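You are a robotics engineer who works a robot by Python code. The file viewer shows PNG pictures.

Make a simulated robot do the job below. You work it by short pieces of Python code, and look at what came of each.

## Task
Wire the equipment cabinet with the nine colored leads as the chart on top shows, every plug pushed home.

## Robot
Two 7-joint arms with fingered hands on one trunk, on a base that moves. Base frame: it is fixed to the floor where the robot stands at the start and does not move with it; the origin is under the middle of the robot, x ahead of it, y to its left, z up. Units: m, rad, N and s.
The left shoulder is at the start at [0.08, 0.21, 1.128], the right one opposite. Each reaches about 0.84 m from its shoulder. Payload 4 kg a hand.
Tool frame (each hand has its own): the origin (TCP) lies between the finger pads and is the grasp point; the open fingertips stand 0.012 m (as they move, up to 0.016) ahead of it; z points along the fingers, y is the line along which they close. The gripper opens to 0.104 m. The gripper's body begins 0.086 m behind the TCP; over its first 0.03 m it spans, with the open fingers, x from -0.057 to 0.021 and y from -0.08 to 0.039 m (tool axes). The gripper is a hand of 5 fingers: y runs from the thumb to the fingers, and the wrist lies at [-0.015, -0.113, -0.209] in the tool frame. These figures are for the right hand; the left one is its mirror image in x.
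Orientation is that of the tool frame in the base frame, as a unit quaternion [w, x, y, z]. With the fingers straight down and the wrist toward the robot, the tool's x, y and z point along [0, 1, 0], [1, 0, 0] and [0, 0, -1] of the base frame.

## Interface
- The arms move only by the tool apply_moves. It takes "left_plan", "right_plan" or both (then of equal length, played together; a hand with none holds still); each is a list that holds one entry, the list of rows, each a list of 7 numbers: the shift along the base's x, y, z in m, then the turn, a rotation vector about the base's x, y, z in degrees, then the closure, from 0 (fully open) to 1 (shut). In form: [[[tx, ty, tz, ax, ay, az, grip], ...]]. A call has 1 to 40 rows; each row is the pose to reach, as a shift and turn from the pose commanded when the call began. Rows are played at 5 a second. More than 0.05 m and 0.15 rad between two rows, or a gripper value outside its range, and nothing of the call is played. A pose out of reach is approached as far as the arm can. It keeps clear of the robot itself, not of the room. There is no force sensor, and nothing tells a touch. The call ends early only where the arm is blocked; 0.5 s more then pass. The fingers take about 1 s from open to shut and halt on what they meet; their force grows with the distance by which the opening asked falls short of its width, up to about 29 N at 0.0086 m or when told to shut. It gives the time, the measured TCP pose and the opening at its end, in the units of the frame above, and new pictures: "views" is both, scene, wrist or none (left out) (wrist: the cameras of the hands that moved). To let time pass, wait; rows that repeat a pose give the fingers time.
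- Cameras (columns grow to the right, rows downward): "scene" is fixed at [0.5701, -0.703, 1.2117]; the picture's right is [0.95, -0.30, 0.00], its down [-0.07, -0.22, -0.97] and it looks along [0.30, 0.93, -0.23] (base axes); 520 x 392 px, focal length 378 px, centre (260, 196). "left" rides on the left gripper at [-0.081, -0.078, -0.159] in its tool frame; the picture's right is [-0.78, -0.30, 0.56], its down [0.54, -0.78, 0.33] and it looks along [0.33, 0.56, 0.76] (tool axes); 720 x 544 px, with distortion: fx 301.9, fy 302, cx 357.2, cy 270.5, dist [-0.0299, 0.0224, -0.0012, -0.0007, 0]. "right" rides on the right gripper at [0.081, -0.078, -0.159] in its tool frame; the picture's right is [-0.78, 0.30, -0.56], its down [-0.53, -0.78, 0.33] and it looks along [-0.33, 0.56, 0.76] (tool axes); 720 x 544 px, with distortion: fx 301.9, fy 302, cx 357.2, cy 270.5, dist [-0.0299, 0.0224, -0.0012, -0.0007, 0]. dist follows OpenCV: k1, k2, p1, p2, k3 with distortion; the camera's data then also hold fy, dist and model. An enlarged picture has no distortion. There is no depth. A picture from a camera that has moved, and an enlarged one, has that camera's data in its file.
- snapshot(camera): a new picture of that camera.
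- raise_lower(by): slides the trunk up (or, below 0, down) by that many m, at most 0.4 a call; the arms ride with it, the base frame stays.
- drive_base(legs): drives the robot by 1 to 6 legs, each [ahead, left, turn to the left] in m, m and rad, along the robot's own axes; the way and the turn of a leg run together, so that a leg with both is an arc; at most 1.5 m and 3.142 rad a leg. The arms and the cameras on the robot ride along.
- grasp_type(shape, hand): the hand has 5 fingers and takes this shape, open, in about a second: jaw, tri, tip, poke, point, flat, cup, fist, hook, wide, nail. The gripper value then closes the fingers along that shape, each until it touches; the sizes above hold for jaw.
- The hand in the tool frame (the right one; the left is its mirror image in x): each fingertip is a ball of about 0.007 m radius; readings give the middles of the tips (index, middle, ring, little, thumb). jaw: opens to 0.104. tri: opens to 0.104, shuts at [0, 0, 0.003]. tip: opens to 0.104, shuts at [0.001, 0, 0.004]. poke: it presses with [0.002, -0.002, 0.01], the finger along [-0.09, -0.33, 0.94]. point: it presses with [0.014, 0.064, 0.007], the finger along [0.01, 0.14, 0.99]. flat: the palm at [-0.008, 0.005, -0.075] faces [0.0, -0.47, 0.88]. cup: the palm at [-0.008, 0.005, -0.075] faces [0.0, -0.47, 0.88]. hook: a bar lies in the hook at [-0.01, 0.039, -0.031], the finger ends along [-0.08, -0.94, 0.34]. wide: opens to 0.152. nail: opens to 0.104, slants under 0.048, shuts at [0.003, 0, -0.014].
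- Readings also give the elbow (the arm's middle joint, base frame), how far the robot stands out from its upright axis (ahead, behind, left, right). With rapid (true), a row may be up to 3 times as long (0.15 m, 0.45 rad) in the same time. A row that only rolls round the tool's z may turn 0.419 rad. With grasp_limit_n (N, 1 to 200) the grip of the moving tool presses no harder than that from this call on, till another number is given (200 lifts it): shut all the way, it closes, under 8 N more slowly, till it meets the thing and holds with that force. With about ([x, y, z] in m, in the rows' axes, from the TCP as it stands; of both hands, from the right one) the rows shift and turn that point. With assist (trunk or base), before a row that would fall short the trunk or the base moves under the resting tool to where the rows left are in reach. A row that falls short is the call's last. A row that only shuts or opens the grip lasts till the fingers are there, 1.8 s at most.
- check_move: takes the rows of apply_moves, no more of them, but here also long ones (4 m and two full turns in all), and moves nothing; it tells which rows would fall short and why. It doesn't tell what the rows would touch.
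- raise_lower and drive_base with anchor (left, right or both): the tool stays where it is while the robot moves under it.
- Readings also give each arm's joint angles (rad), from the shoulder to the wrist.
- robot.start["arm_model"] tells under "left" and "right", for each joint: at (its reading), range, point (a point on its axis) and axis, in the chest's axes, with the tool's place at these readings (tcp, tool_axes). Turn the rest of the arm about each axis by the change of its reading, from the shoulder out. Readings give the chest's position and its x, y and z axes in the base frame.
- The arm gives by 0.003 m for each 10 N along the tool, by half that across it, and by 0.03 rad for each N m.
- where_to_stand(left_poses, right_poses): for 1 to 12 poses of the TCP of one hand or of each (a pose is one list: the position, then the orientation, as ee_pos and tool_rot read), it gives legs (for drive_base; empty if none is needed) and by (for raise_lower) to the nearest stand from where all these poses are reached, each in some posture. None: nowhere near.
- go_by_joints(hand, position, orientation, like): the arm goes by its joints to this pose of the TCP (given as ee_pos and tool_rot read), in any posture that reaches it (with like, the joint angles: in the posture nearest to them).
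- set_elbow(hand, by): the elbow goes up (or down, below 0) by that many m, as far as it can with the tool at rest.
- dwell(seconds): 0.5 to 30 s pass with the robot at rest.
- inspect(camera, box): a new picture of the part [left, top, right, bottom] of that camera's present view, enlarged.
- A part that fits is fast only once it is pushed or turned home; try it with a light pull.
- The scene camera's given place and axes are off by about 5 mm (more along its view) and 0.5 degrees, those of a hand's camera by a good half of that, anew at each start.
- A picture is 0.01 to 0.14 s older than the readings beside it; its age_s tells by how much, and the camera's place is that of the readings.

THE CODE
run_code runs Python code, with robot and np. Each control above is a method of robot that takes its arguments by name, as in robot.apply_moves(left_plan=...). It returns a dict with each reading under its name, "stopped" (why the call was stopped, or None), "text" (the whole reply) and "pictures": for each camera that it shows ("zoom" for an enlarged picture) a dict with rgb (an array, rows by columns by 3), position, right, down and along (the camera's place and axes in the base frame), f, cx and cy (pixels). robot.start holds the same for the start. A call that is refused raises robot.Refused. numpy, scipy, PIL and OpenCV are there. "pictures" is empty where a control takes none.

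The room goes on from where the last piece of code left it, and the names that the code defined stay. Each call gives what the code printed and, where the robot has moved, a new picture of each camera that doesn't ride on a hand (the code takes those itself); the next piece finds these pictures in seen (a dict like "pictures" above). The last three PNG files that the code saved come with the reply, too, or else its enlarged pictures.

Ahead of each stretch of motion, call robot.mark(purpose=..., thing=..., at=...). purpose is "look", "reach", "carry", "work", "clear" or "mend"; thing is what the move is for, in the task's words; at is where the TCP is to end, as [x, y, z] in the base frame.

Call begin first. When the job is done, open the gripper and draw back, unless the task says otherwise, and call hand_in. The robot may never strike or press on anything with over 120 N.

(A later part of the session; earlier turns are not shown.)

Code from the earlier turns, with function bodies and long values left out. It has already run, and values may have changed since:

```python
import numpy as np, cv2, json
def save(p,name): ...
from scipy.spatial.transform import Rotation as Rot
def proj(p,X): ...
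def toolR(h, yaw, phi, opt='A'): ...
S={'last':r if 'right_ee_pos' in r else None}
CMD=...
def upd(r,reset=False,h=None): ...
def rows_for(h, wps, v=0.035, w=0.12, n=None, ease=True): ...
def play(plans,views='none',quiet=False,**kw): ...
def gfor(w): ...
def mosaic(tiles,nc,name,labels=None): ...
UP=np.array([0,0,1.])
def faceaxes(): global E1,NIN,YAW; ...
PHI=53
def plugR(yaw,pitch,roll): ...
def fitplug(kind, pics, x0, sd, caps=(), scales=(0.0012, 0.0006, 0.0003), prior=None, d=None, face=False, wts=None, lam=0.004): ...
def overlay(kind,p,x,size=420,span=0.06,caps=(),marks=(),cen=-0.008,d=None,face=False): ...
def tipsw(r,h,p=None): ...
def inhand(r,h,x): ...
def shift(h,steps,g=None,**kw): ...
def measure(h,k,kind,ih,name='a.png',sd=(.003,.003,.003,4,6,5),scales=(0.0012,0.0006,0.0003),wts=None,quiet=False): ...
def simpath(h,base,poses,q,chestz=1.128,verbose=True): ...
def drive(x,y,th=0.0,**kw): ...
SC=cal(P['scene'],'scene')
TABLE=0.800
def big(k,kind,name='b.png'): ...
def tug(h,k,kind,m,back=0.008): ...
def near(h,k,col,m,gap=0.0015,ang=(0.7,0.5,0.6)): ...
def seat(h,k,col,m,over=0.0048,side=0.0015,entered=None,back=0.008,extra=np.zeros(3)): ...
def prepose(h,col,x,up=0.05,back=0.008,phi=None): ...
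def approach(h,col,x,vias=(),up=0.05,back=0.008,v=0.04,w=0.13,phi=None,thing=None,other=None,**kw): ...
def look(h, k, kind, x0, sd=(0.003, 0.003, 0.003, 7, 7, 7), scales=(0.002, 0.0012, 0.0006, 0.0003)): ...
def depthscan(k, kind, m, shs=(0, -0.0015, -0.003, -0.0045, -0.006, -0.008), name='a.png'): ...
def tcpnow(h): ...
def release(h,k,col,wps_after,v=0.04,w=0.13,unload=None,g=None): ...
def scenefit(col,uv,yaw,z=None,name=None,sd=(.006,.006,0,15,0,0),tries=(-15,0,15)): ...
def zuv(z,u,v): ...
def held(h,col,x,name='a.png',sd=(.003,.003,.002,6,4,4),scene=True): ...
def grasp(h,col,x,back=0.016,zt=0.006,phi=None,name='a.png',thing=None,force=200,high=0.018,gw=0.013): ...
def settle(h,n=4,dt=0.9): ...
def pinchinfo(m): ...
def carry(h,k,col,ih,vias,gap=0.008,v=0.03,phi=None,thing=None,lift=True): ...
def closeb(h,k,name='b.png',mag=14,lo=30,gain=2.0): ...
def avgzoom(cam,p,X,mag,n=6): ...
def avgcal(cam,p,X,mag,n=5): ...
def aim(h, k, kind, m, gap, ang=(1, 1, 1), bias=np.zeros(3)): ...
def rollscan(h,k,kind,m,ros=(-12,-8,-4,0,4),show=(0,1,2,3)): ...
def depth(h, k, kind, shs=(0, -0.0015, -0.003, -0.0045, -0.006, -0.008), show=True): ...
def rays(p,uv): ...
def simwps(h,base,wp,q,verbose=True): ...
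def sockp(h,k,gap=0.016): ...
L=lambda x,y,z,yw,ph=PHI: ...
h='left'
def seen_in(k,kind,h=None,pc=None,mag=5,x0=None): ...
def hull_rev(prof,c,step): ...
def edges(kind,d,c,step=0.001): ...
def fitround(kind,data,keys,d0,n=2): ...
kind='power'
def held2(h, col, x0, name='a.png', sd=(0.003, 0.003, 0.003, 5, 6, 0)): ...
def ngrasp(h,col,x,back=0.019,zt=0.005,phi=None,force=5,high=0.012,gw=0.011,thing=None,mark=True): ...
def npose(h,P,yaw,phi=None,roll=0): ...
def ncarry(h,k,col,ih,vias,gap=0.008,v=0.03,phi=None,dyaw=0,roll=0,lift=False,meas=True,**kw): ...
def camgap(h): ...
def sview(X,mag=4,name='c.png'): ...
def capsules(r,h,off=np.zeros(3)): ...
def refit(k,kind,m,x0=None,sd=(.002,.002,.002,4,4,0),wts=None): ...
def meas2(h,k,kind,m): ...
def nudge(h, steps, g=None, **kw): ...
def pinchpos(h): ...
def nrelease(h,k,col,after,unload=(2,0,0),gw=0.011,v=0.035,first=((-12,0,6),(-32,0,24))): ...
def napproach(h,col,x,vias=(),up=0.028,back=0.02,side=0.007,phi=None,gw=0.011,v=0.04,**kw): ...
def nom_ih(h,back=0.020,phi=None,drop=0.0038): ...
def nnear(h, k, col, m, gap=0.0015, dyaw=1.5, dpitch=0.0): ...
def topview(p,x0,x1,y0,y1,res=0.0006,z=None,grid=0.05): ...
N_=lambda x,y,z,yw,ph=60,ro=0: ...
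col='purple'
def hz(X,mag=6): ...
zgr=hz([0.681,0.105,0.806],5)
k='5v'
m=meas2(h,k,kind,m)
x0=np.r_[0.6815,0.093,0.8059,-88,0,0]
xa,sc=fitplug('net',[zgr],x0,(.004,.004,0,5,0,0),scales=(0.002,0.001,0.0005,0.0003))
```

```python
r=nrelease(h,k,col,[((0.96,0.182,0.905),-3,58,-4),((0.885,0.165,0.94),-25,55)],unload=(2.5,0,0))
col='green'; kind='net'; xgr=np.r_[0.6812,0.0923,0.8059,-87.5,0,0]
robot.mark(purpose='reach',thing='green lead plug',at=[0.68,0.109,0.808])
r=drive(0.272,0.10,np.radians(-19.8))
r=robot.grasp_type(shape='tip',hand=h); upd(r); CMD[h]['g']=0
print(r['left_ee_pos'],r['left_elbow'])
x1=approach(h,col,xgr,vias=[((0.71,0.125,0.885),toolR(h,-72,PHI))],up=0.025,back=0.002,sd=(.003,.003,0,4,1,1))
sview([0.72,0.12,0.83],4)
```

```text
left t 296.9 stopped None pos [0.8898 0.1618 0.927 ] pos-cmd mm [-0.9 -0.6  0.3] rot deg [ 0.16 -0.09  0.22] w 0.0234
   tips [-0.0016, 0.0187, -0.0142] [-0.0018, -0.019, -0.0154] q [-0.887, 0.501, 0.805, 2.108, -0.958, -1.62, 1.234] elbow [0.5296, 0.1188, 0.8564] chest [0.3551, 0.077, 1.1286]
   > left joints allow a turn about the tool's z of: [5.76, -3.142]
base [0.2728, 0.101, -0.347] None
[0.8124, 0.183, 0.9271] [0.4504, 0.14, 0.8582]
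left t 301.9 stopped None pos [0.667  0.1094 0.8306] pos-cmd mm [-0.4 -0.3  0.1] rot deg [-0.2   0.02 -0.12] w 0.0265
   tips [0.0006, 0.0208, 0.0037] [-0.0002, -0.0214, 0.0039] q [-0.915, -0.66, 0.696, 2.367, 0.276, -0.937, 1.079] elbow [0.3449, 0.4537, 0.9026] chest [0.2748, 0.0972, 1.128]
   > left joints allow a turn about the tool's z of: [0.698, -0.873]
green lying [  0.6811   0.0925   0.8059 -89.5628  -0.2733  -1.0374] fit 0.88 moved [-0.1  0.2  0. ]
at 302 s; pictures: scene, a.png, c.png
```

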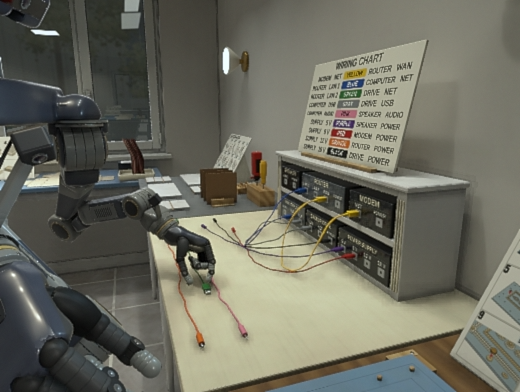

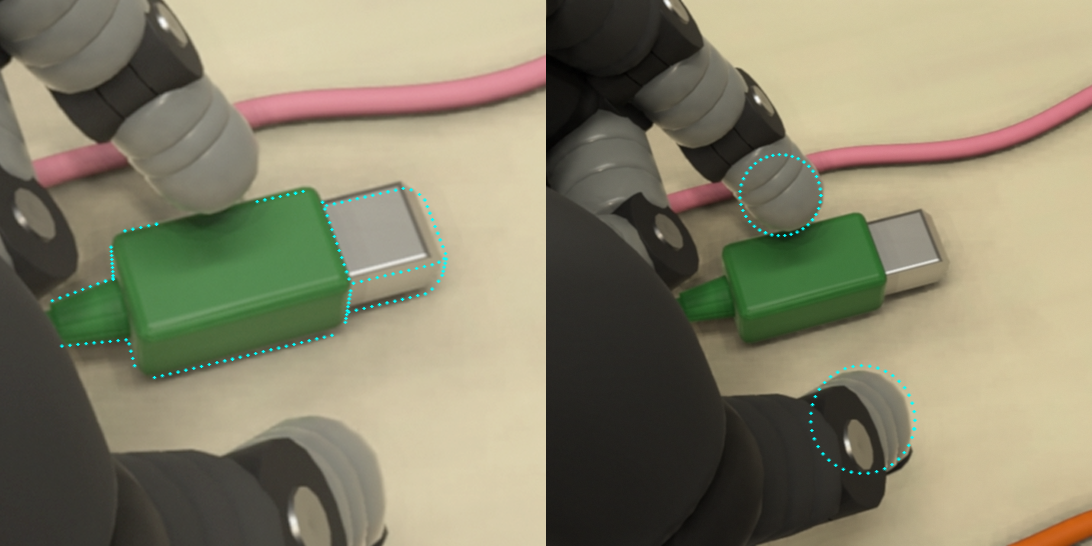

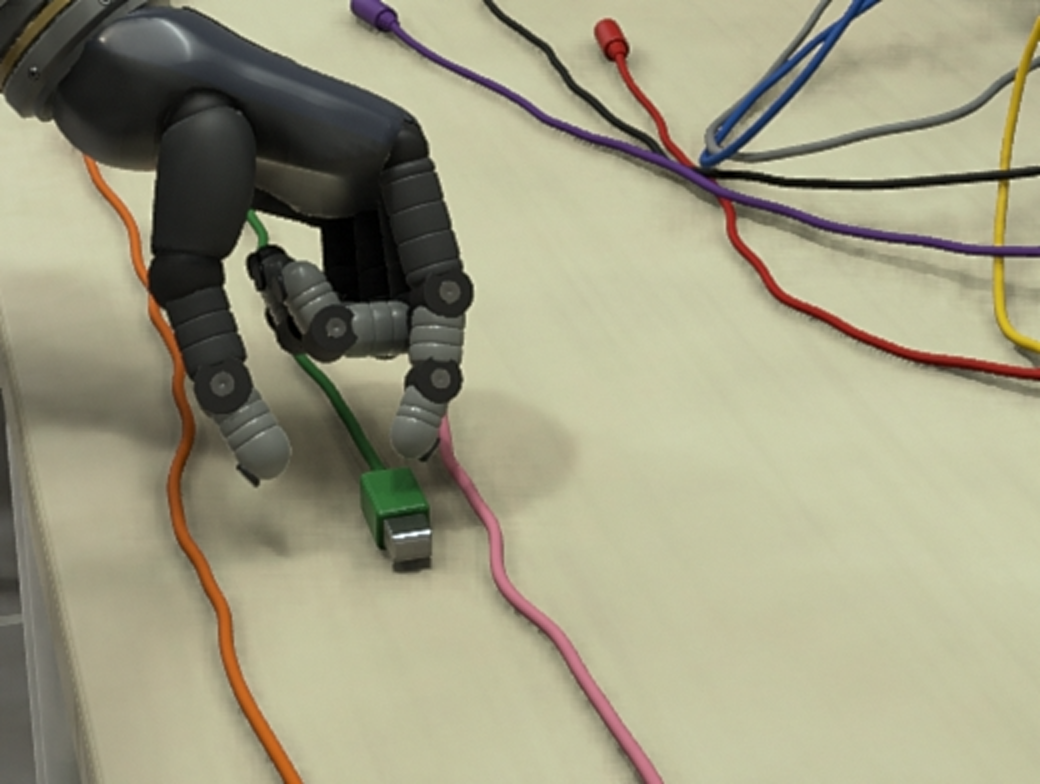

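```python
x=np.r_[0.6813,0.0924,0.8059,-88,0,0]; a=plugR(x[3],0,0)[:,0]; G=x[:3]-0.017*a; G[2]=TABLE+0.0065; Rg=toolR(h,x[3],PHI); Tg=G-Rg@np.array([0,0,0.003])-Rg[:,1]*0.001; g=gfor(0.022)
rows=rows_for(h,[(Tg+[0,0,0.016],Rg,g),(Tg,Rg,g)],v=0.007); rows[0][6]=g; rows+=[rows[-1][:6]+[1.0]]
r=play({h:rows},grasp_limit_n=200); IH=held2(h,col,x,sd=(.003,.003,.001,5,2,3)); print([t.round(4) for t in tipsw(S['last'],h)])
```

```text
left t 304.1 stopped None pos [0.6802 0.1102 0.8136] pos-cmd mm [ 0.6 -1.   5.3] rot deg [-0.6  -0.55 -0.03] w 0.003
   tips [-0.0015, 0.0155, 0.0061] [-0.0011, -0.0143, 0.0047] q [-0.923, -0.648, 0.71, 2.283, 0.305, -0.859, 1.033] elbow [0.3485, 0.4483, 0.8988] chest [0.2744, 0.0975, 1.128]
   > left joints allow a turn about the tool's z of: [0.698, -1.047]
held [  0.6809   0.093    0.8053 -88.2714  -0.2123  -0.3382] fit 1.78 pinch in plug axes [-14.3  -1.1   3.6]
[array([0.6943, 0.1072, 0.8086]), array([0.6644, 0.1072, 0.8093])]
at 304 s; pictures: scene, a.png
```

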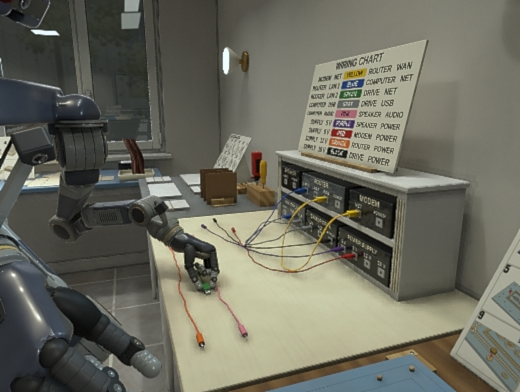

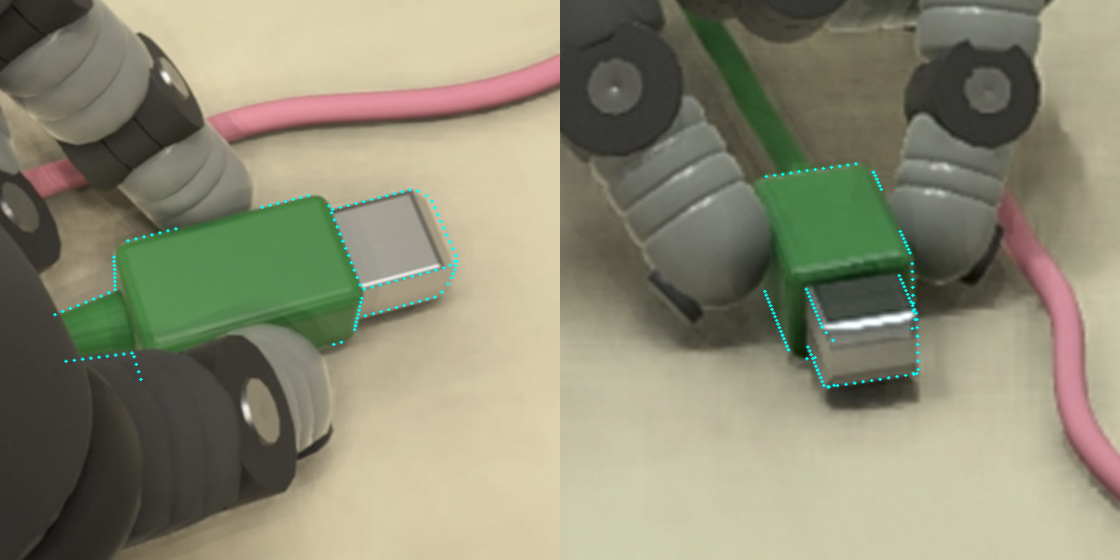

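```python
r=shift(h,[UP*0.002,UP*0.004,UP*0.005,UP*0.009]); x0=S['hx'].copy(); x0[2]+=0.005
IH=held2(h,col,x0,sd=(.003,.003,.003,5,5,3)); print([t.round(4) for t in tipsw(S['last'],h)])
q=np.array(r['left_joint angles']); b0=S['last']['robot x, y, heading']; base=(b0[0],b0[1],np.degrees(b0[2]))
wp=[(CMD[h]['p'],CMD[h]['R']),L(0.71,0.13,0.88,-70),L(0.79,0.22,0.93,-35),L(0.89,0.305,0.92,-3),L(0.975,0.312,0.875,2),sockp('left','dr_net')]
for i in range(len(wp)-1):
    seg=[(wp[i][0]*(1-t)+wp[i+1][0]*t,Rot.from_rotvec(t*Rot.from_matrix(wp[i+1][1]@wp[i][1].T).as_rotvec()).as_matrix()@wp[i][1]) for t in(0.5,1)]
    q,_,_=simpath('left',base,seg,q)
```

```text
left t 305.3 stopped None pos [0.6785 0.1101 0.8159] pos-cmd mm [-1.1 -1.1 -1.4] rot deg [-0.13  0.15 -0.  ] w 0.007
   tips [-0.0033, 0.0131, 0.005] [0.0008, -0.0117, 0.0026] q [-0.948, -0.646, 0.737, 2.299, 0.312, -0.897, 1.044] elbow [0.3535, 0.4479, 0.898] chest [0.2748, 0.0973, 1.1282]
   > left joints allow a turn about the tool's z of: [0.524, -1.047]
held [  0.6777   0.0933   0.81   -92.978   -1.3518  -0.1048] fit 1.74 pinch in plug axes [-13.7   0.2   3.2]
[array([0.691 , 0.105 , 0.8138]), array([0.6661, 0.1089, 0.8133])]
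[0.695 0.121 0.849] err 0.0000 margin 0.19 [-0.75 -0.44  0.66  2.38  0.18 -1.13  1.03] elbow [0.341 0.393 0.864] rel [-0.03  0.3 ]
[0.71 0.13 0.88] err 0.0000 margin 0.13 [-0.7  -0.26  0.62  2.43  0.01 -1.35  1.08] elbow [0.361 0.345 0.843] rel [-0.    0.26]
[0.75  0.175 0.905] err 0.0000 margin 0.16 [-0.64 -0.01  0.65  2.41 -0.24 -1.55  1.12] elbow [0.396 0.281 0.829] rel [0.05 0.21]
[0.79 0.22 0.93] err 0.0000 margin 0.26 [-0.79  0.33  0.9   2.31 -0.59 -1.61  1.02] elbow [0.439 0.186 0.841] rel [0.13 0.14]
[0.84  0.262 0.925] err 0.0000 margin 0.47 [-0.85  0.67  1.15  2.09 -0.92 -1.36  1.02] elbow [0.466 0.096 0.889] rel [0.18 0.06]
[0.89  0.305 0.92 ] err 0.0000 margin 0.75 [-0.7   0.91  1.2   1.81 -1.24 -1.18  1.24] elbow [0.517 0.059 0.94 ] rel [0.24 0.04]
[0.932 0.308 0.898] err 0.0000 margin 0.91 [-0.6   0.95  1.2   1.61 -1.32 -1.1   1.38] elbow [0.543 0.065 0.949] rel [0.27 0.06]
[0.975 0.312 0.875] err 0.0000 margin 0.94 [-0.46  0.97  1.14  1.37 -1.39 -1.07  1.56] elbow [0.571 0.082 0.953] rel [0.29 0.08]
[1.009 0.301 0.862] err 0.0000 margin 0.94 [-0.36  0.99  1.06  1.18 -1.43 -1.07  1.69] elbow [0.592 0.097 0.956] rel [0.3  0.11]
[1.044 0.29  0.849] err 0.0000 margin 0.91 [-0.25  1.02  0.95  0.95 -1.45 -1.08  1.84] elbow [0.615 0.117 0.963] rel [0.32 0.13]
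at 306 s; pictures: scene, a.png
```

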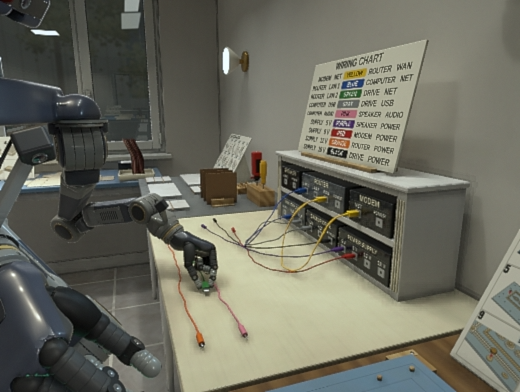

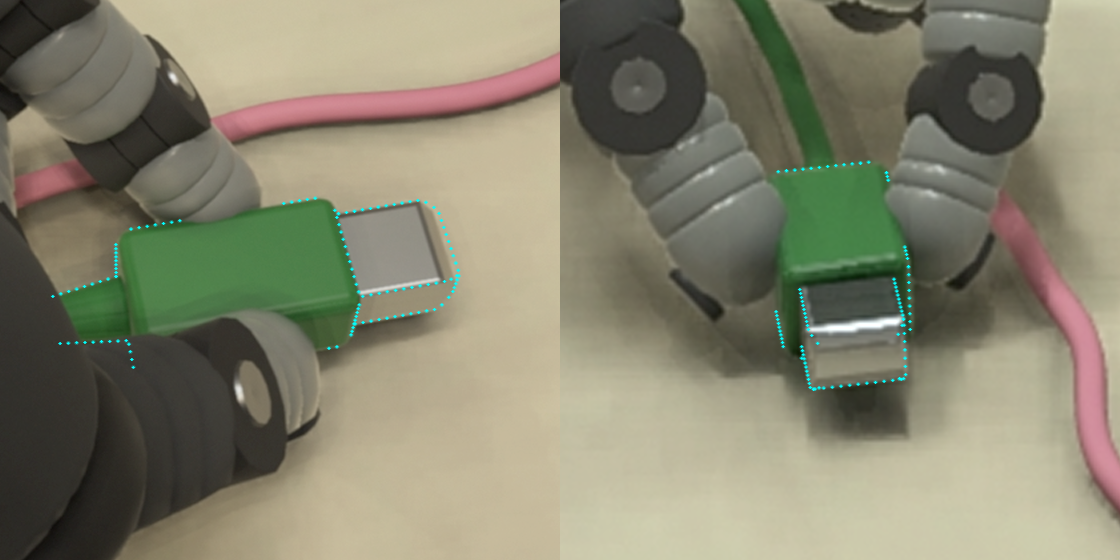

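```python
k='dr_net'
m=carry(h,k,col,IH,[((0.715,0.13,0.875),-70),((0.795,0.215,0.925),-35),((0.89,0.305,0.92),-3),((0.972,0.31,0.877),2)],v=0.035,lift=False,gap=0.009)
save(S['m']['p'],'b.png'); sview([0.95,0.28,0.9],3.5); camgap(h)
```

```text
left t 309.9 stopped None pos [1.0193 0.2881 0.8485] pos-cmd mm [-0.9 -2.3 -1.3] rot deg [-0.15 -0.09 -0.23] w 0.0064
   tips [-0.0025, 0.0124, 0.0049] [-0.001, -0.012, 0.0027] q [-0.272, 0.901, 0.817, 1.114, -1.276, -1.178, 1.782] elbow [0.5953, 0.1271, 0.9312] chest [0.2765, 0.0976, 1.1285]
   > left joints allow a turn about the tool's z of: [4.887, -1.745]
reg 0.90 shift [0.4 0.7 0.5] fit 1.67 tip-socket mm: in -10.5 right 4.1 up 0.3 | shoulder in -23.9 | yaw -8.9 pitch -0.9 roll -0.0 | vs expected [ 1.2 -0.7  0.3]
  pinch in plug axes [-14.5  -0.5   3.4]
  camera centre 71.3 mm from the face, y 0.205 z 1.025
at 310 s; pictures: scene, a.png, b.png, c.png
```

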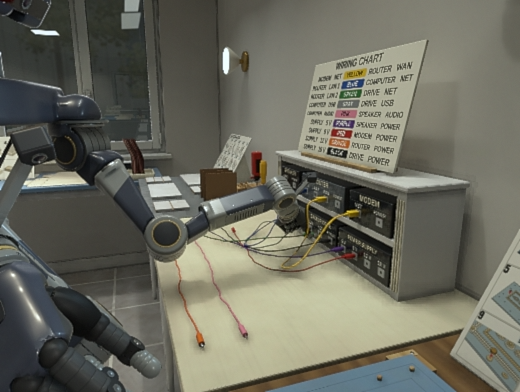

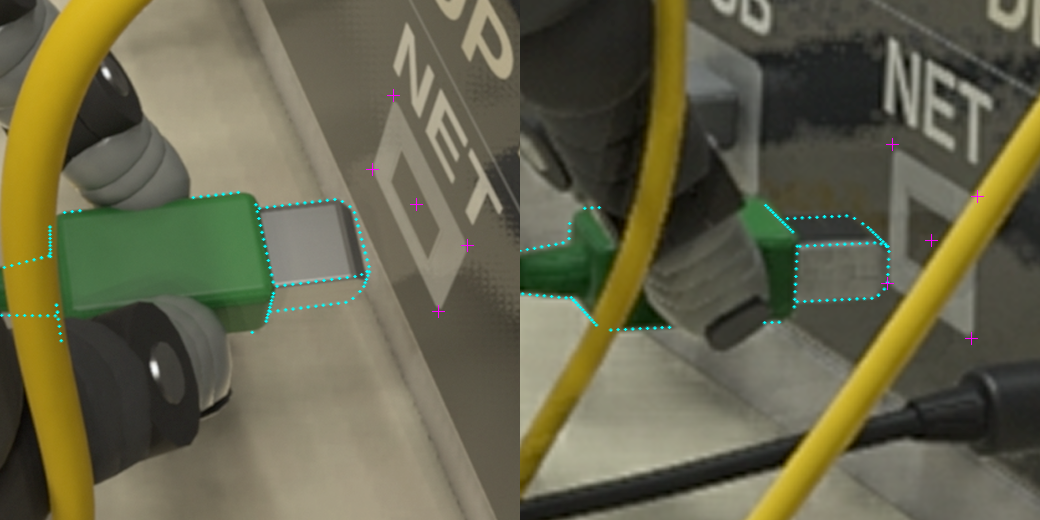

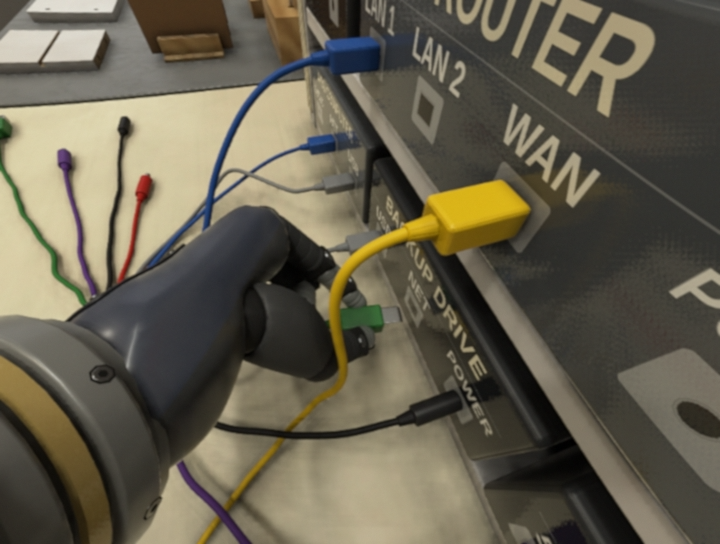

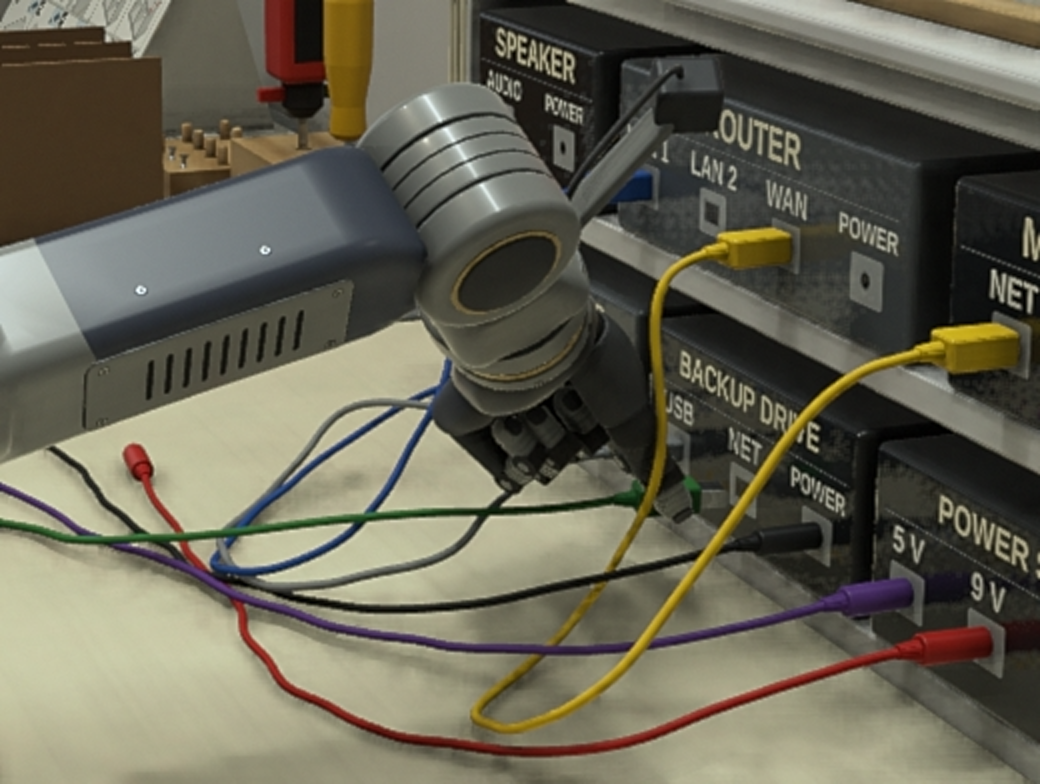

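```python
m=near(h,k,col,m,gap=0.002,ang=(1.05,0.5,0.6)); pinchinfo(m); big(k,kind); camgap(h)
```

```text
align dT mm [ 8.3 -0.8 -0.6] turn [ 0.  -0.5  9.4]
left t 311.0 stopped None pos [1.0265 0.2904 0.8491] pos-cmd mm [-1.6  1.5  0.4] rot deg [ 0.08  0.21 -0.22] w 0.0072
   tips [-0.0029, 0.0126, 0.0056] [0.0017, -0.0119, 0.0032] q [-0.216, 0.983, 0.775, 0.923, -1.408, -1.279, 2.026] elbow [0.6151, 0.1296, 0.9493] chest [0.2768, 0.0975, 1.1285]
   > left joints allow a turn about the tool's z of: [5.061, -1.222]
reg 0.78 shift [-0.2 -0.4 -0.2] fit 1.68 tip-socket mm: in -2.8 right 0.3 up -1.3 | shoulder in -16.4 | yaw -3.9 pitch -1.8 roll 3.9 | vs expected [-0.6 -1.1 -0.3]
  pinch in plug axes [-14.5  -0.5   2.3]
  camera centre 50.7 mm from the face, y 0.202 z 1.023
at 311 s; pictures: scene, a.png, b.png
```

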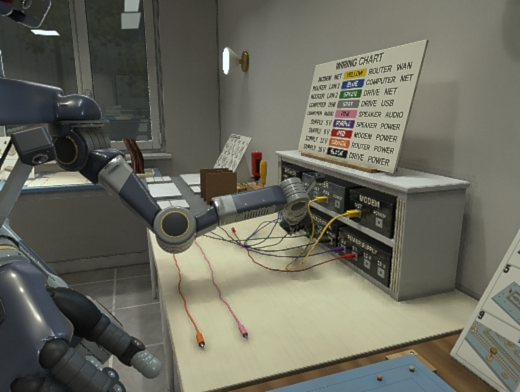

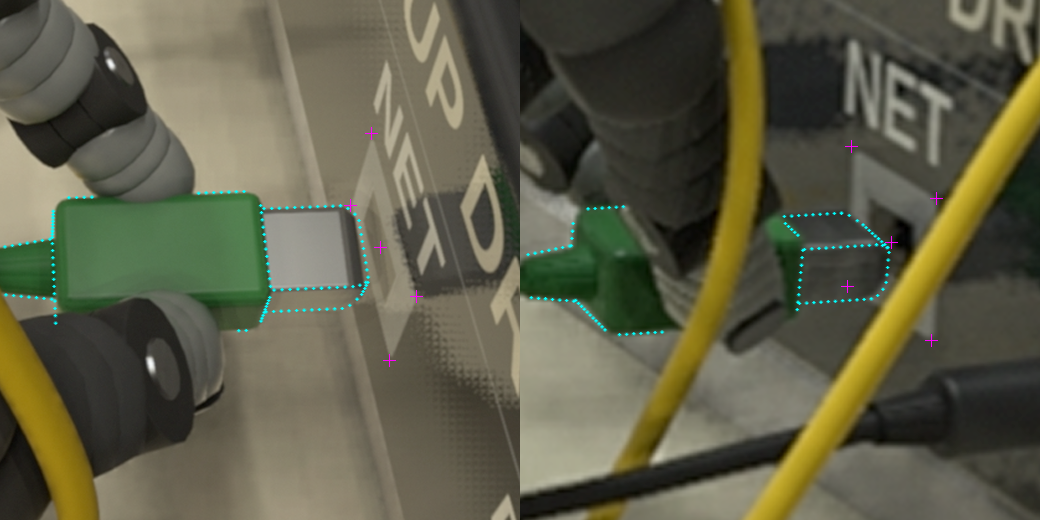

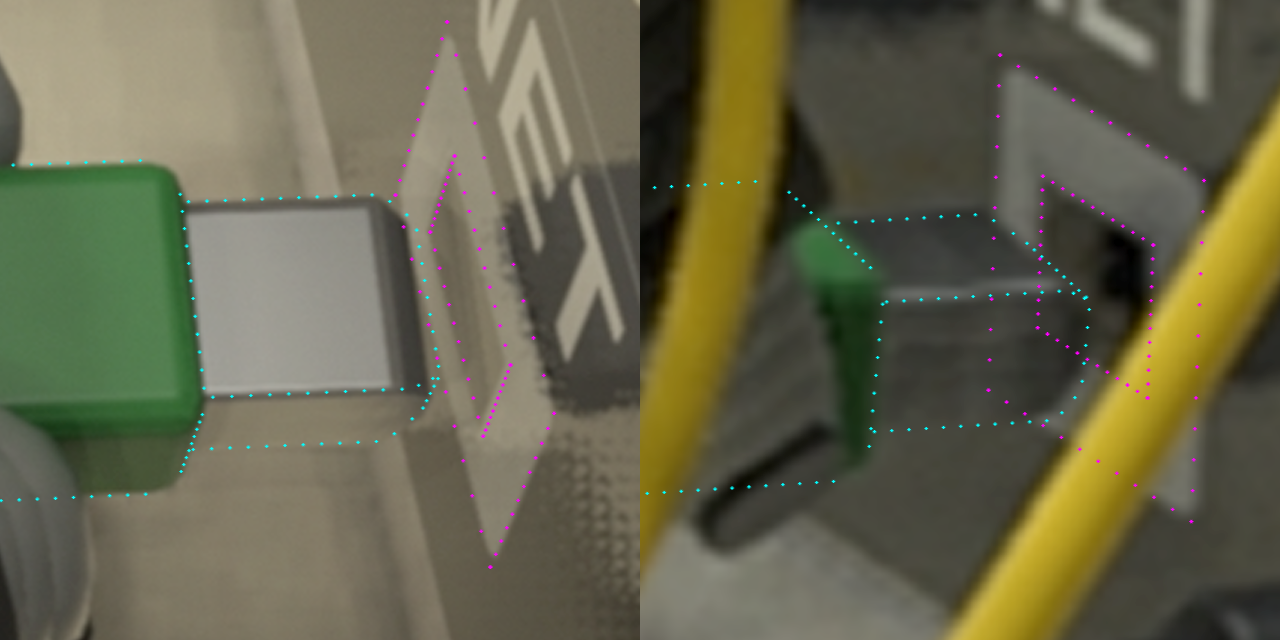

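```python
r=nudge(h,[(1.0,-0.1,1.1),(2.4,-0.1,1.1),(4.3,0.1,1.1),(6.3,1.2,0.9),(8.5,2.2,0.7)])
m=measure(h,k,kind,m['ih'],sd=(.003,.003,.003,6,5,4)); pinchinfo(m); z=closeb(h,k,mag=8,lo=20,gain=1.6)
```

```text
left t 312.4 stopped None pos [1.0346 0.2887 0.8496] pos-cmd mm [-2.1  1.7  0.2] rot deg [ 0.01  0.2  -0.  ] w 0.0069
   tips [-0.0015, 0.0128, 0.0062] [0.0034, -0.0108, 0.0027] q [-0.192, 1.007, 0.763, 0.867, -1.419, -1.278, 2.051] elbow [0.6238, 0.1336, 0.9544] chest [0.2754, 0.0979, 1.128]
   > left joints allow a turn about the tool's z of: [5.061, -1.222]
reg 0.71 shift [ 0.  -0.1 -0.1] fit 1.87 tip-socket mm: in 2.8 right 0.2 up -0.2 | shoulder in -10.8 | yaw -3.1 pitch -0.2 roll 3.3 | vs expected [-1.   1.  -1.3]
  pinch in plug axes [-14.7  -1.    3. ]
at 312 s; pictures: scene, a.png, b.png
```

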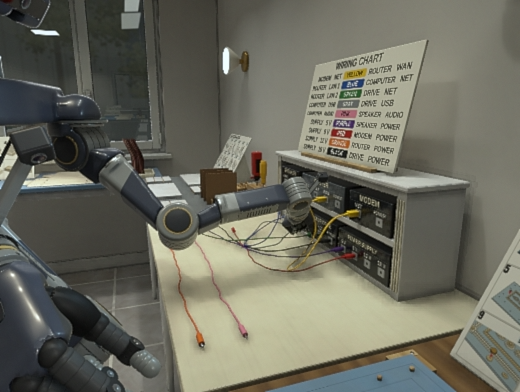

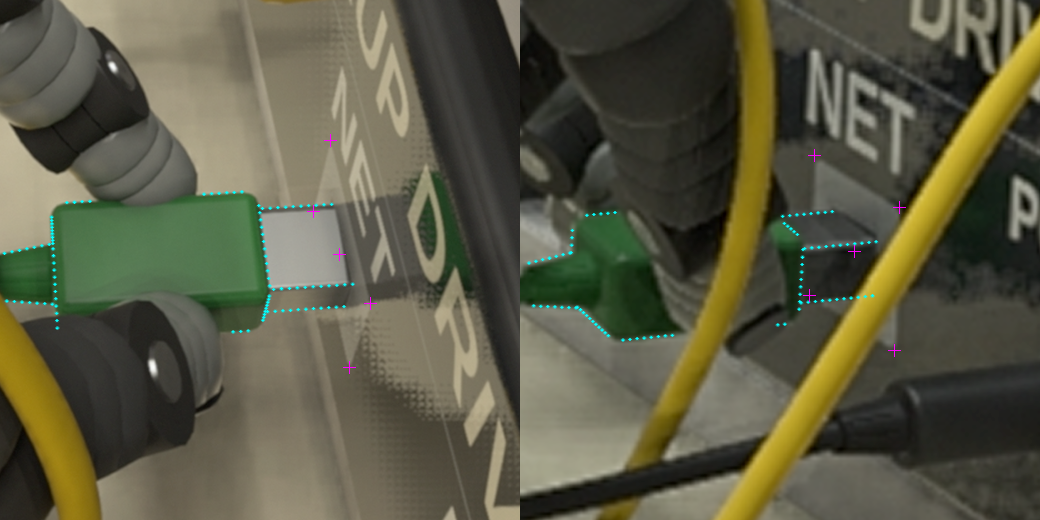

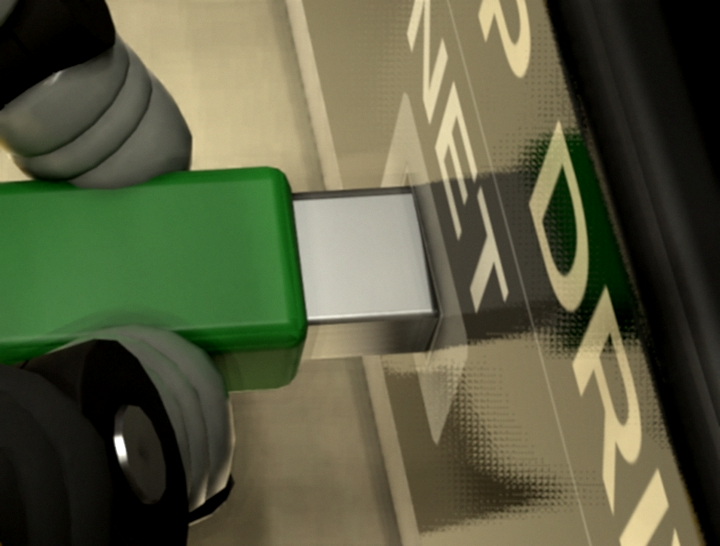

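```python
r=nudge(h,[(1.5,1.4,0.1),(4,2.4,0.2),(6.7,3.0,0.3),(9.4,3.6,0.4),(12.1,4.2,0.5),(14.8,5.0,0.6)])
m=measure(h,k,kind,m['ih'],sd=(.003,.003,.003,6,5,4)); m=depthscan(k,kind,m); camgap(h); z=closeb(h,k,mag=8,lo=20,gain=1.6)
```

```text
left t 313.9 stopped None pos [1.0455 0.2875 0.8512] pos-cmd mm [-6.2  4.8  1.2] rot deg [0.12 0.54 0.66] w 0.0059
   tips [0.0006, 0.0153, 0.0055] [0.0058, -0.0059, -0.0008] q [-0.147, 1.059, 0.742, 0.752, -1.443, -1.288, 2.108] elbow [0.6357, 0.136, 0.9679] chest [0.272, 0.0971, 1.1281]
   > left joints allow a turn about the tool's z of: [4.887, -1.047]
reg 0.48 shift [ 0.4 -0.1 -0. ] fit 1.79 tip-socket mm: in 9.0 right 0.7 up 0.2 | shoulder in -4.5 | yaw -5.4 pitch -1.7 roll 0.5 | vs expected [-5.3  2.2  0.6]
depth scan [('-4.5', '1.81'), ('-4.5', '1.80'), ('-4.5', '1.80'), ('-4.5', '1.77'), ('-0.4', '1.24'), ('-0.5', '1.22')]
  shoulder in -4.5 right -0.6 up 0.5 yaw -5.2 pitch -2.0 roll 0.1 pinch in plug axes [-13.2  -0.9   2.5]
  camera centre 30.0 mm from the face, y 0.198 z 1.026
at 314 s; pictures: scene, a.png, b.png
```

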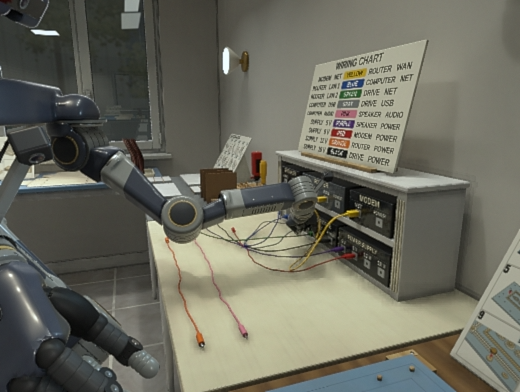

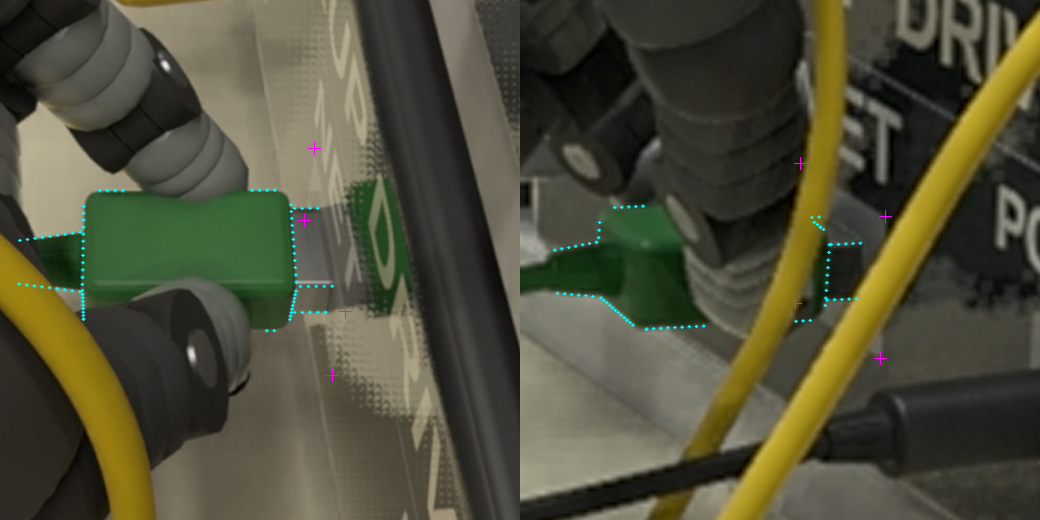

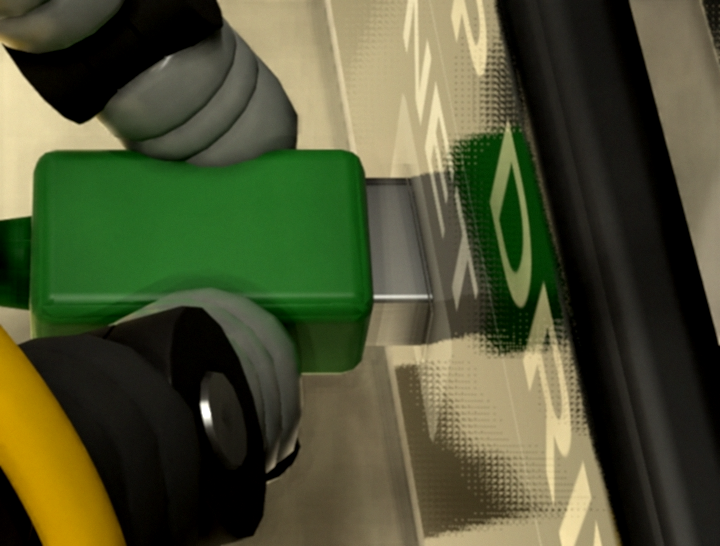

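```python
r=nudge(h,[(-0.3,1.8,-0.3,0.6),(0,3.2,-0.6,1.3),(1.5,3.7,-0.6,1.8),(3,4.0,-0.5,2.0)])
m=measure(h,k,kind,m['ih'],sd=(.003,.003,.003,6,5,4)); m=depthscan(k,kind,m); camgap(h); z=closeb(h,k,mag=8,lo=20,gain=1.6)
```

```text
left t 315.1 stopped None pos [1.0478 0.2828 0.8507] pos-cmd mm [-7.   4.   1.2] rot deg [0.01 0.46 0.95] w 0.0062
   tips [-0.0002, 0.0195, 0.0056] [0.0067, -0.0031, -0.0008] q [-0.154, 1.049, 0.733, 0.752, -1.447, -1.274, 2.152] elbow [0.6343, 0.1386, 0.9654] chest [0.2719, 0.0974, 1.1281]
   > left joints allow a turn about the tool's z of: [4.887, -1.047]
reg 0.49 shift [0.4 1.  0.6] fit 1.86 tip-socket mm: in 9.3 right 0.9 up 0.5 | shoulder in -4.3 | yaw -4.7 pitch -1.2 roll 0.2 | vs expected [-2.2  3.4 -1.6]
depth scan [('-4.3', '1.86'), ('-4.3', '1.85'), ('-4.3', '1.85'), ('-4.3', '1.81'), ('-0.5', '1.29'), ('-0.6', '1.29')]
  shoulder in -4.3 right -0.3 up 0.6 yaw -4.4 pitch -1.8 roll 0.1 pinch in plug axes [-11.9  -0.8   3.9]
  camera centre 33.2 mm from the face, y 0.195 z 1.027
at 315 s; pictures: scene, a.png, b.png
```

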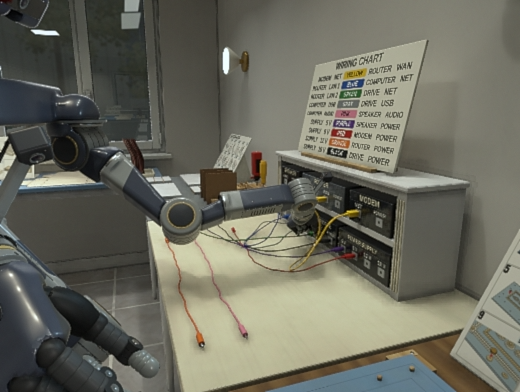

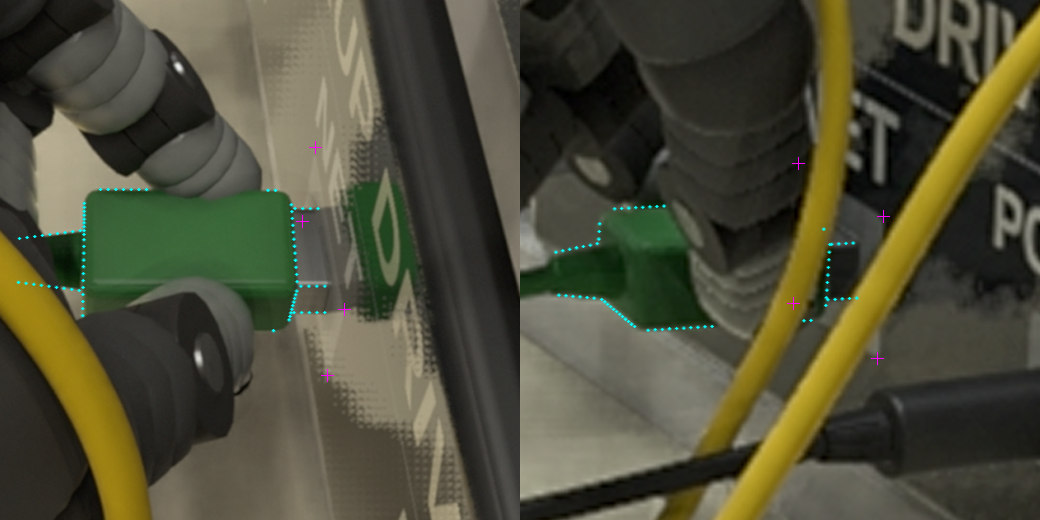

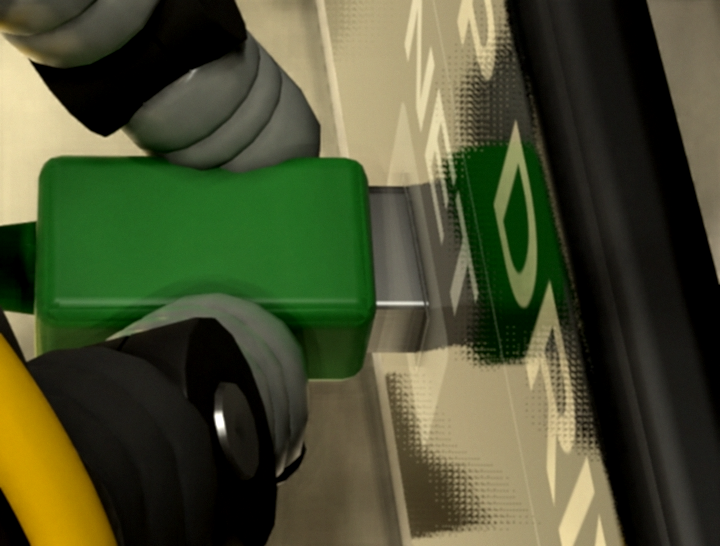

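```python
def rows_abs(h,wps):
    c=CMD[h]; return [[float(a) for a in list(np.array(p_)-c['p'])+list(Rot.from_matrix(R_@c['R'].T).as_rotvec(degrees=True))+[g_]] for p_,R_,g_ in wps]
def tpose(h,P,yaw,phi=PHI):
    R=toolR(h,yaw,phi); return np.array(P,float)-R@np.array([0,0,0.003]),R
x=m['x']; Rp=plugR(*x[3:]); bias=np.array([0.001,-0.0006,0])
c=CMD[h]; Pn=x[:3]+Rp@np.array([-0.012,0,0.003])+bias; T1=Pn-c['R']@np.array([0,0,0.003]); print('unload',(T1-c['p'])*1e3)
P2=x[:3]+Rp@np.array([-0.020,0,0.0005])+bias; T2,R2=tpose(h,P2,YAW-3); go=gfor(0.024)
Rm=Rot.from_rotvec(0.5*Rot.from_matrix(R2@c['R'].T).as_rotvec()).as_matrix()@c['R']
wps=[((T1+c['p'])/2,c['R'],1),(T1,c['R'],1),(T1,c['R'],go),((T1+T2)/2,Rm,go),(T2,R2,go),(T2,R2,1)]
r=play({h:rows_abs(h,wps)}); settle(h)
S['m']['ih']=inhand(S['last'],h,x)
m=measure(h,k,kind,S['m']['ih'],sd=(.003,.003,.003,6,5,4)); m=depthscan(k,kind,m); camgap(h); z=closeb(h,k,mag=8,lo=20,gain=1.6)
```

```text
unload [-12.3088  11.0563   0.3543]
left t 318.3 stopped None pos [1.0339 0.2902 0.8465] pos-cmd mm [-0.6 -0.3 -1.2] rot deg [ 0.22 -0.09 -0.13] w 0.0067
   tips [-0.0006, 0.0129, 0.0041] [-0.0006, -0.0108, 0.003] q [-0.236, 0.92, 0.82, 1.063, -1.264, -1.119, 1.749] elbow [0.6068, 0.13, 0.9397] chest [0.2767, 0.0969, 1.1291]
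   > left joints allow a turn about the tool's z of: [4.712, -1.571]
reg 0.74 shift [0.1 0.7 0.3] fit 1.75 tip-socket mm: in 9.1 right 0.5 up 0.1 | shoulder in -4.5 | yaw -4.4 pitch 0.4 roll -0.2 | vs expected [-0.2 -0.5 -1. ]
depth scan [('-4.5', '1.75'), ('-4.5', '1.74'), ('-4.6', '1.74'), ('-4.6', '1.72'), ('0.3', '1.50'), ('0.1', '1.48')]
  shoulder in -4.5 right -0.5 up 0.0 yaw -4.5 pitch 0.5 roll 0.1 pinch in plug axes [-19.3  -0.5   1.8]
  camera centre 59.6 mm from the face, y 0.208 z 1.023
at 318 s; pictures: scene, a.png, b.png
```

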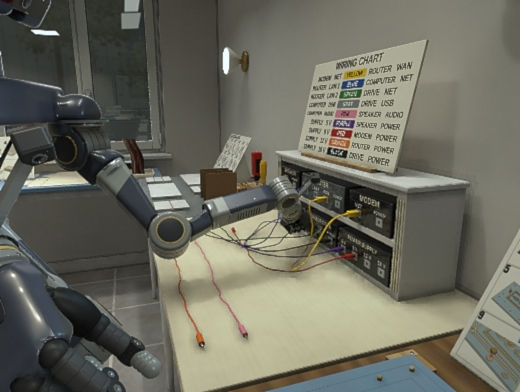

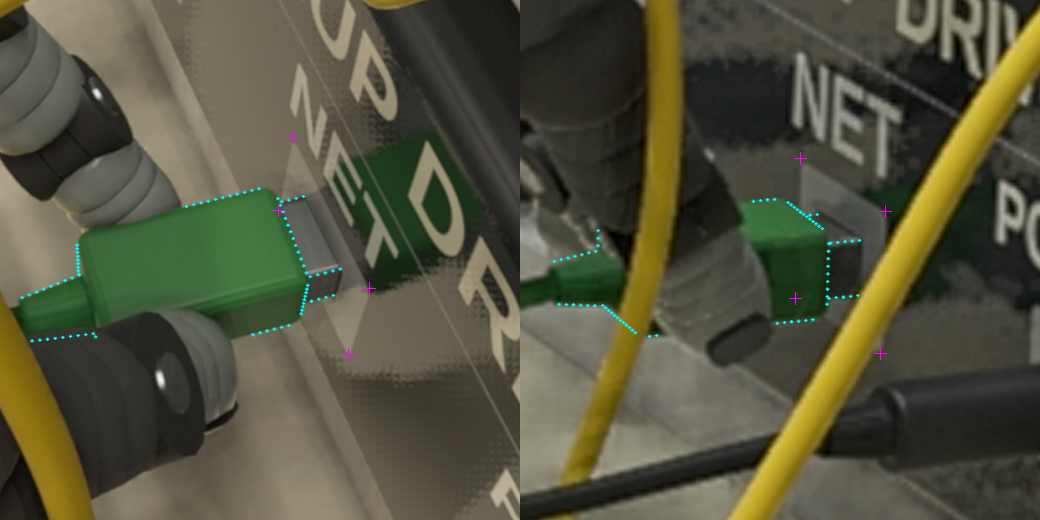

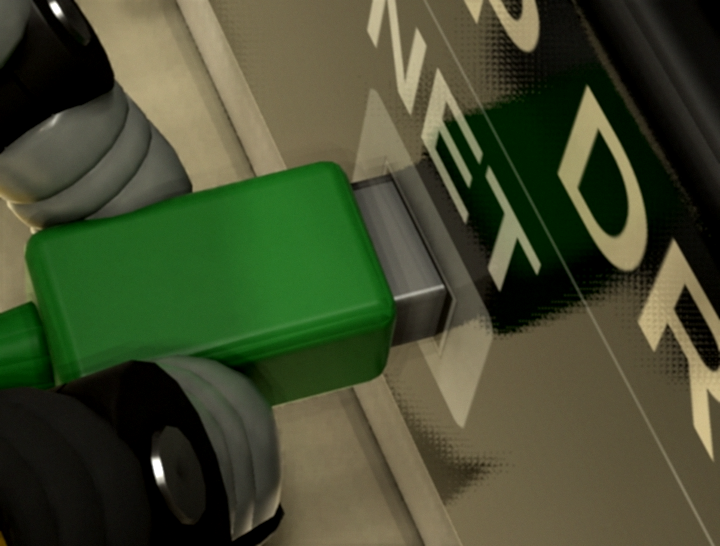

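```python
r=nudge(h,[(0,1.8,0),(0,3.2,0),(2,4.0,0.1),(4.5,4.9,0.3),(7,5.7,0.5),(9.5,6.5,0.6),(11,7.0,0.7)])
m=measure(h,k,kind,m['ih'],sd=(.003,.003,.003,6,5,4)); m=depthscan(k,kind,m); camgap(h); z=closeb(h,k,mag=8,lo=20,gain=1.6)
```

```text
left t 320.0 stopped None pos [1.038  0.2881 0.8475] pos-cmd mm [-7.8  4.1 -0.9] rot deg [-0.03  0.42  0.63] w 0.0073
   tips [0.0, 0.0153, 0.0047] [0.0031, -0.0089, 0.0023] q [-0.215, 0.948, 0.805, 1.004, -1.29, -1.134, 1.785] elbow [0.6128, 0.1314, 0.9445] chest [0.2735, 0.0976, 1.1289]
   > left joints allow a turn about the tool's z of: [4.538, -1.571]
reg 0.69 shift [ 0.2 -0.5 -0.2] fit 1.39 tip-socket mm: in 13.4 right -0.9 up -3.9 | shoulder in -0.1 | yaw -3.3 pitch -4.0 roll 2.0 | vs expected [ 0.5  3.1 -3.6]
depth scan [('-4.2', '1.82'), ('-4.2', '1.82'), ('-4.2', '1.82'), ('-4.3', '1.78'), ('0.3', '1.46'), ('0.4', '1.41')]
  shoulder in -4.2 right -0.6 up 0.1 yaw -5.0 pitch 0.2 roll 0.6 pinch in plug axes [-17.5  -0.5   1.2]
  camera centre 53.0 mm from the face, y 0.205 z 1.024
at 320 s; pictures: scene, a.png, b.png
```

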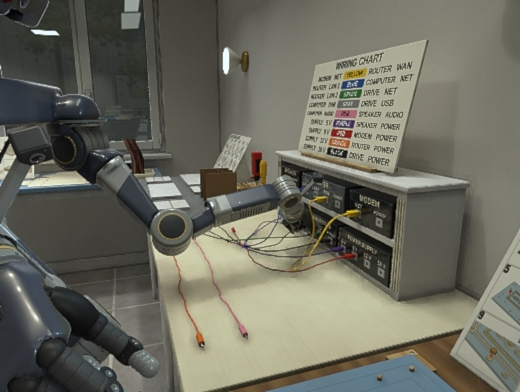

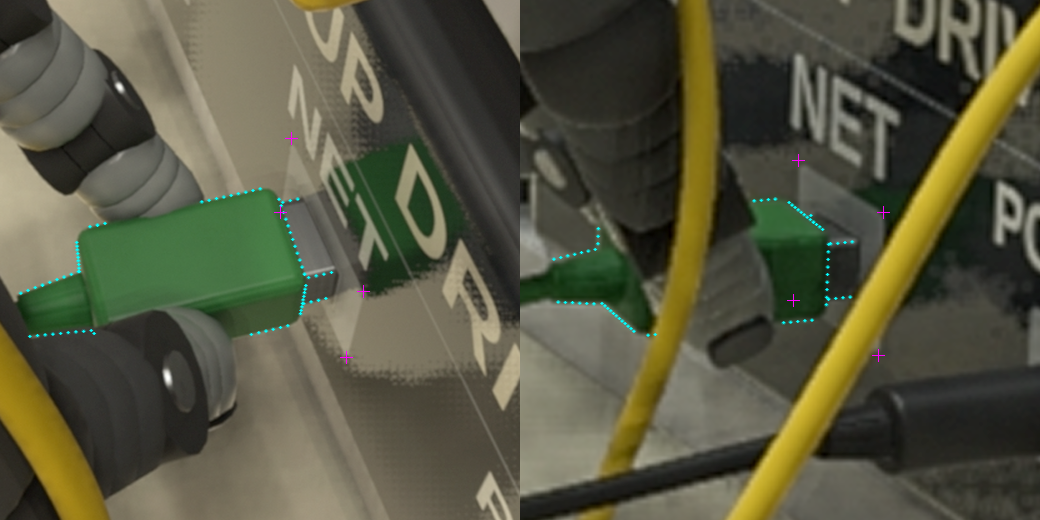

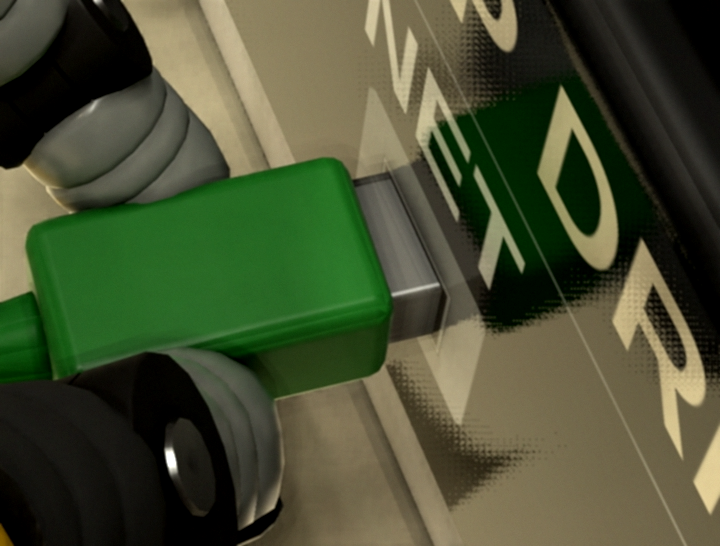

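```python
r=nudge(h,[(-4,0,-0.2),(-8,0.3,-0.4),(-11,0.8,-0.6)])
S['m']['ih']=inhand(S['last'],h,m['x'])
m=depth(h,k,kind,shs=(-0.003,-0.0045,-0.006,-0.008))
```

```text
left t 320.9 stopped None pos [1.0363 0.2855 0.8483] pos-cmd mm [1.5 2.8 0.5] rot deg [0.18 0.02 0.34] w 0.0074
   tips [0.0, 0.0153, 0.0047] [0.0004, -0.0093, 0.0025] q [-0.241, 0.923, 0.808, 1.052, -1.274, -1.133, 1.773] elbow [0.6059, 0.129, 0.9395] chest [0.2772, 0.098, 1.13]
   > left joints allow a turn about the tool's z of: [4.712, -1.571]
reg 0.71 shift [-0.3 -0.1 -0.2]
depth scan [('-4.4', '1.74'), ('-4.5', '1.73'), ('-4.4', '1.73'), ('-4.5', '1.69')]
  shoulder in -4.4 right 0.0 up 0.2 yaw -0.2 pitch -0.4 roll -1.2 pinch in plug axes [-18.9  -1.4   1.8]
at 321 s; pictures: scene, a.png, b.png
```

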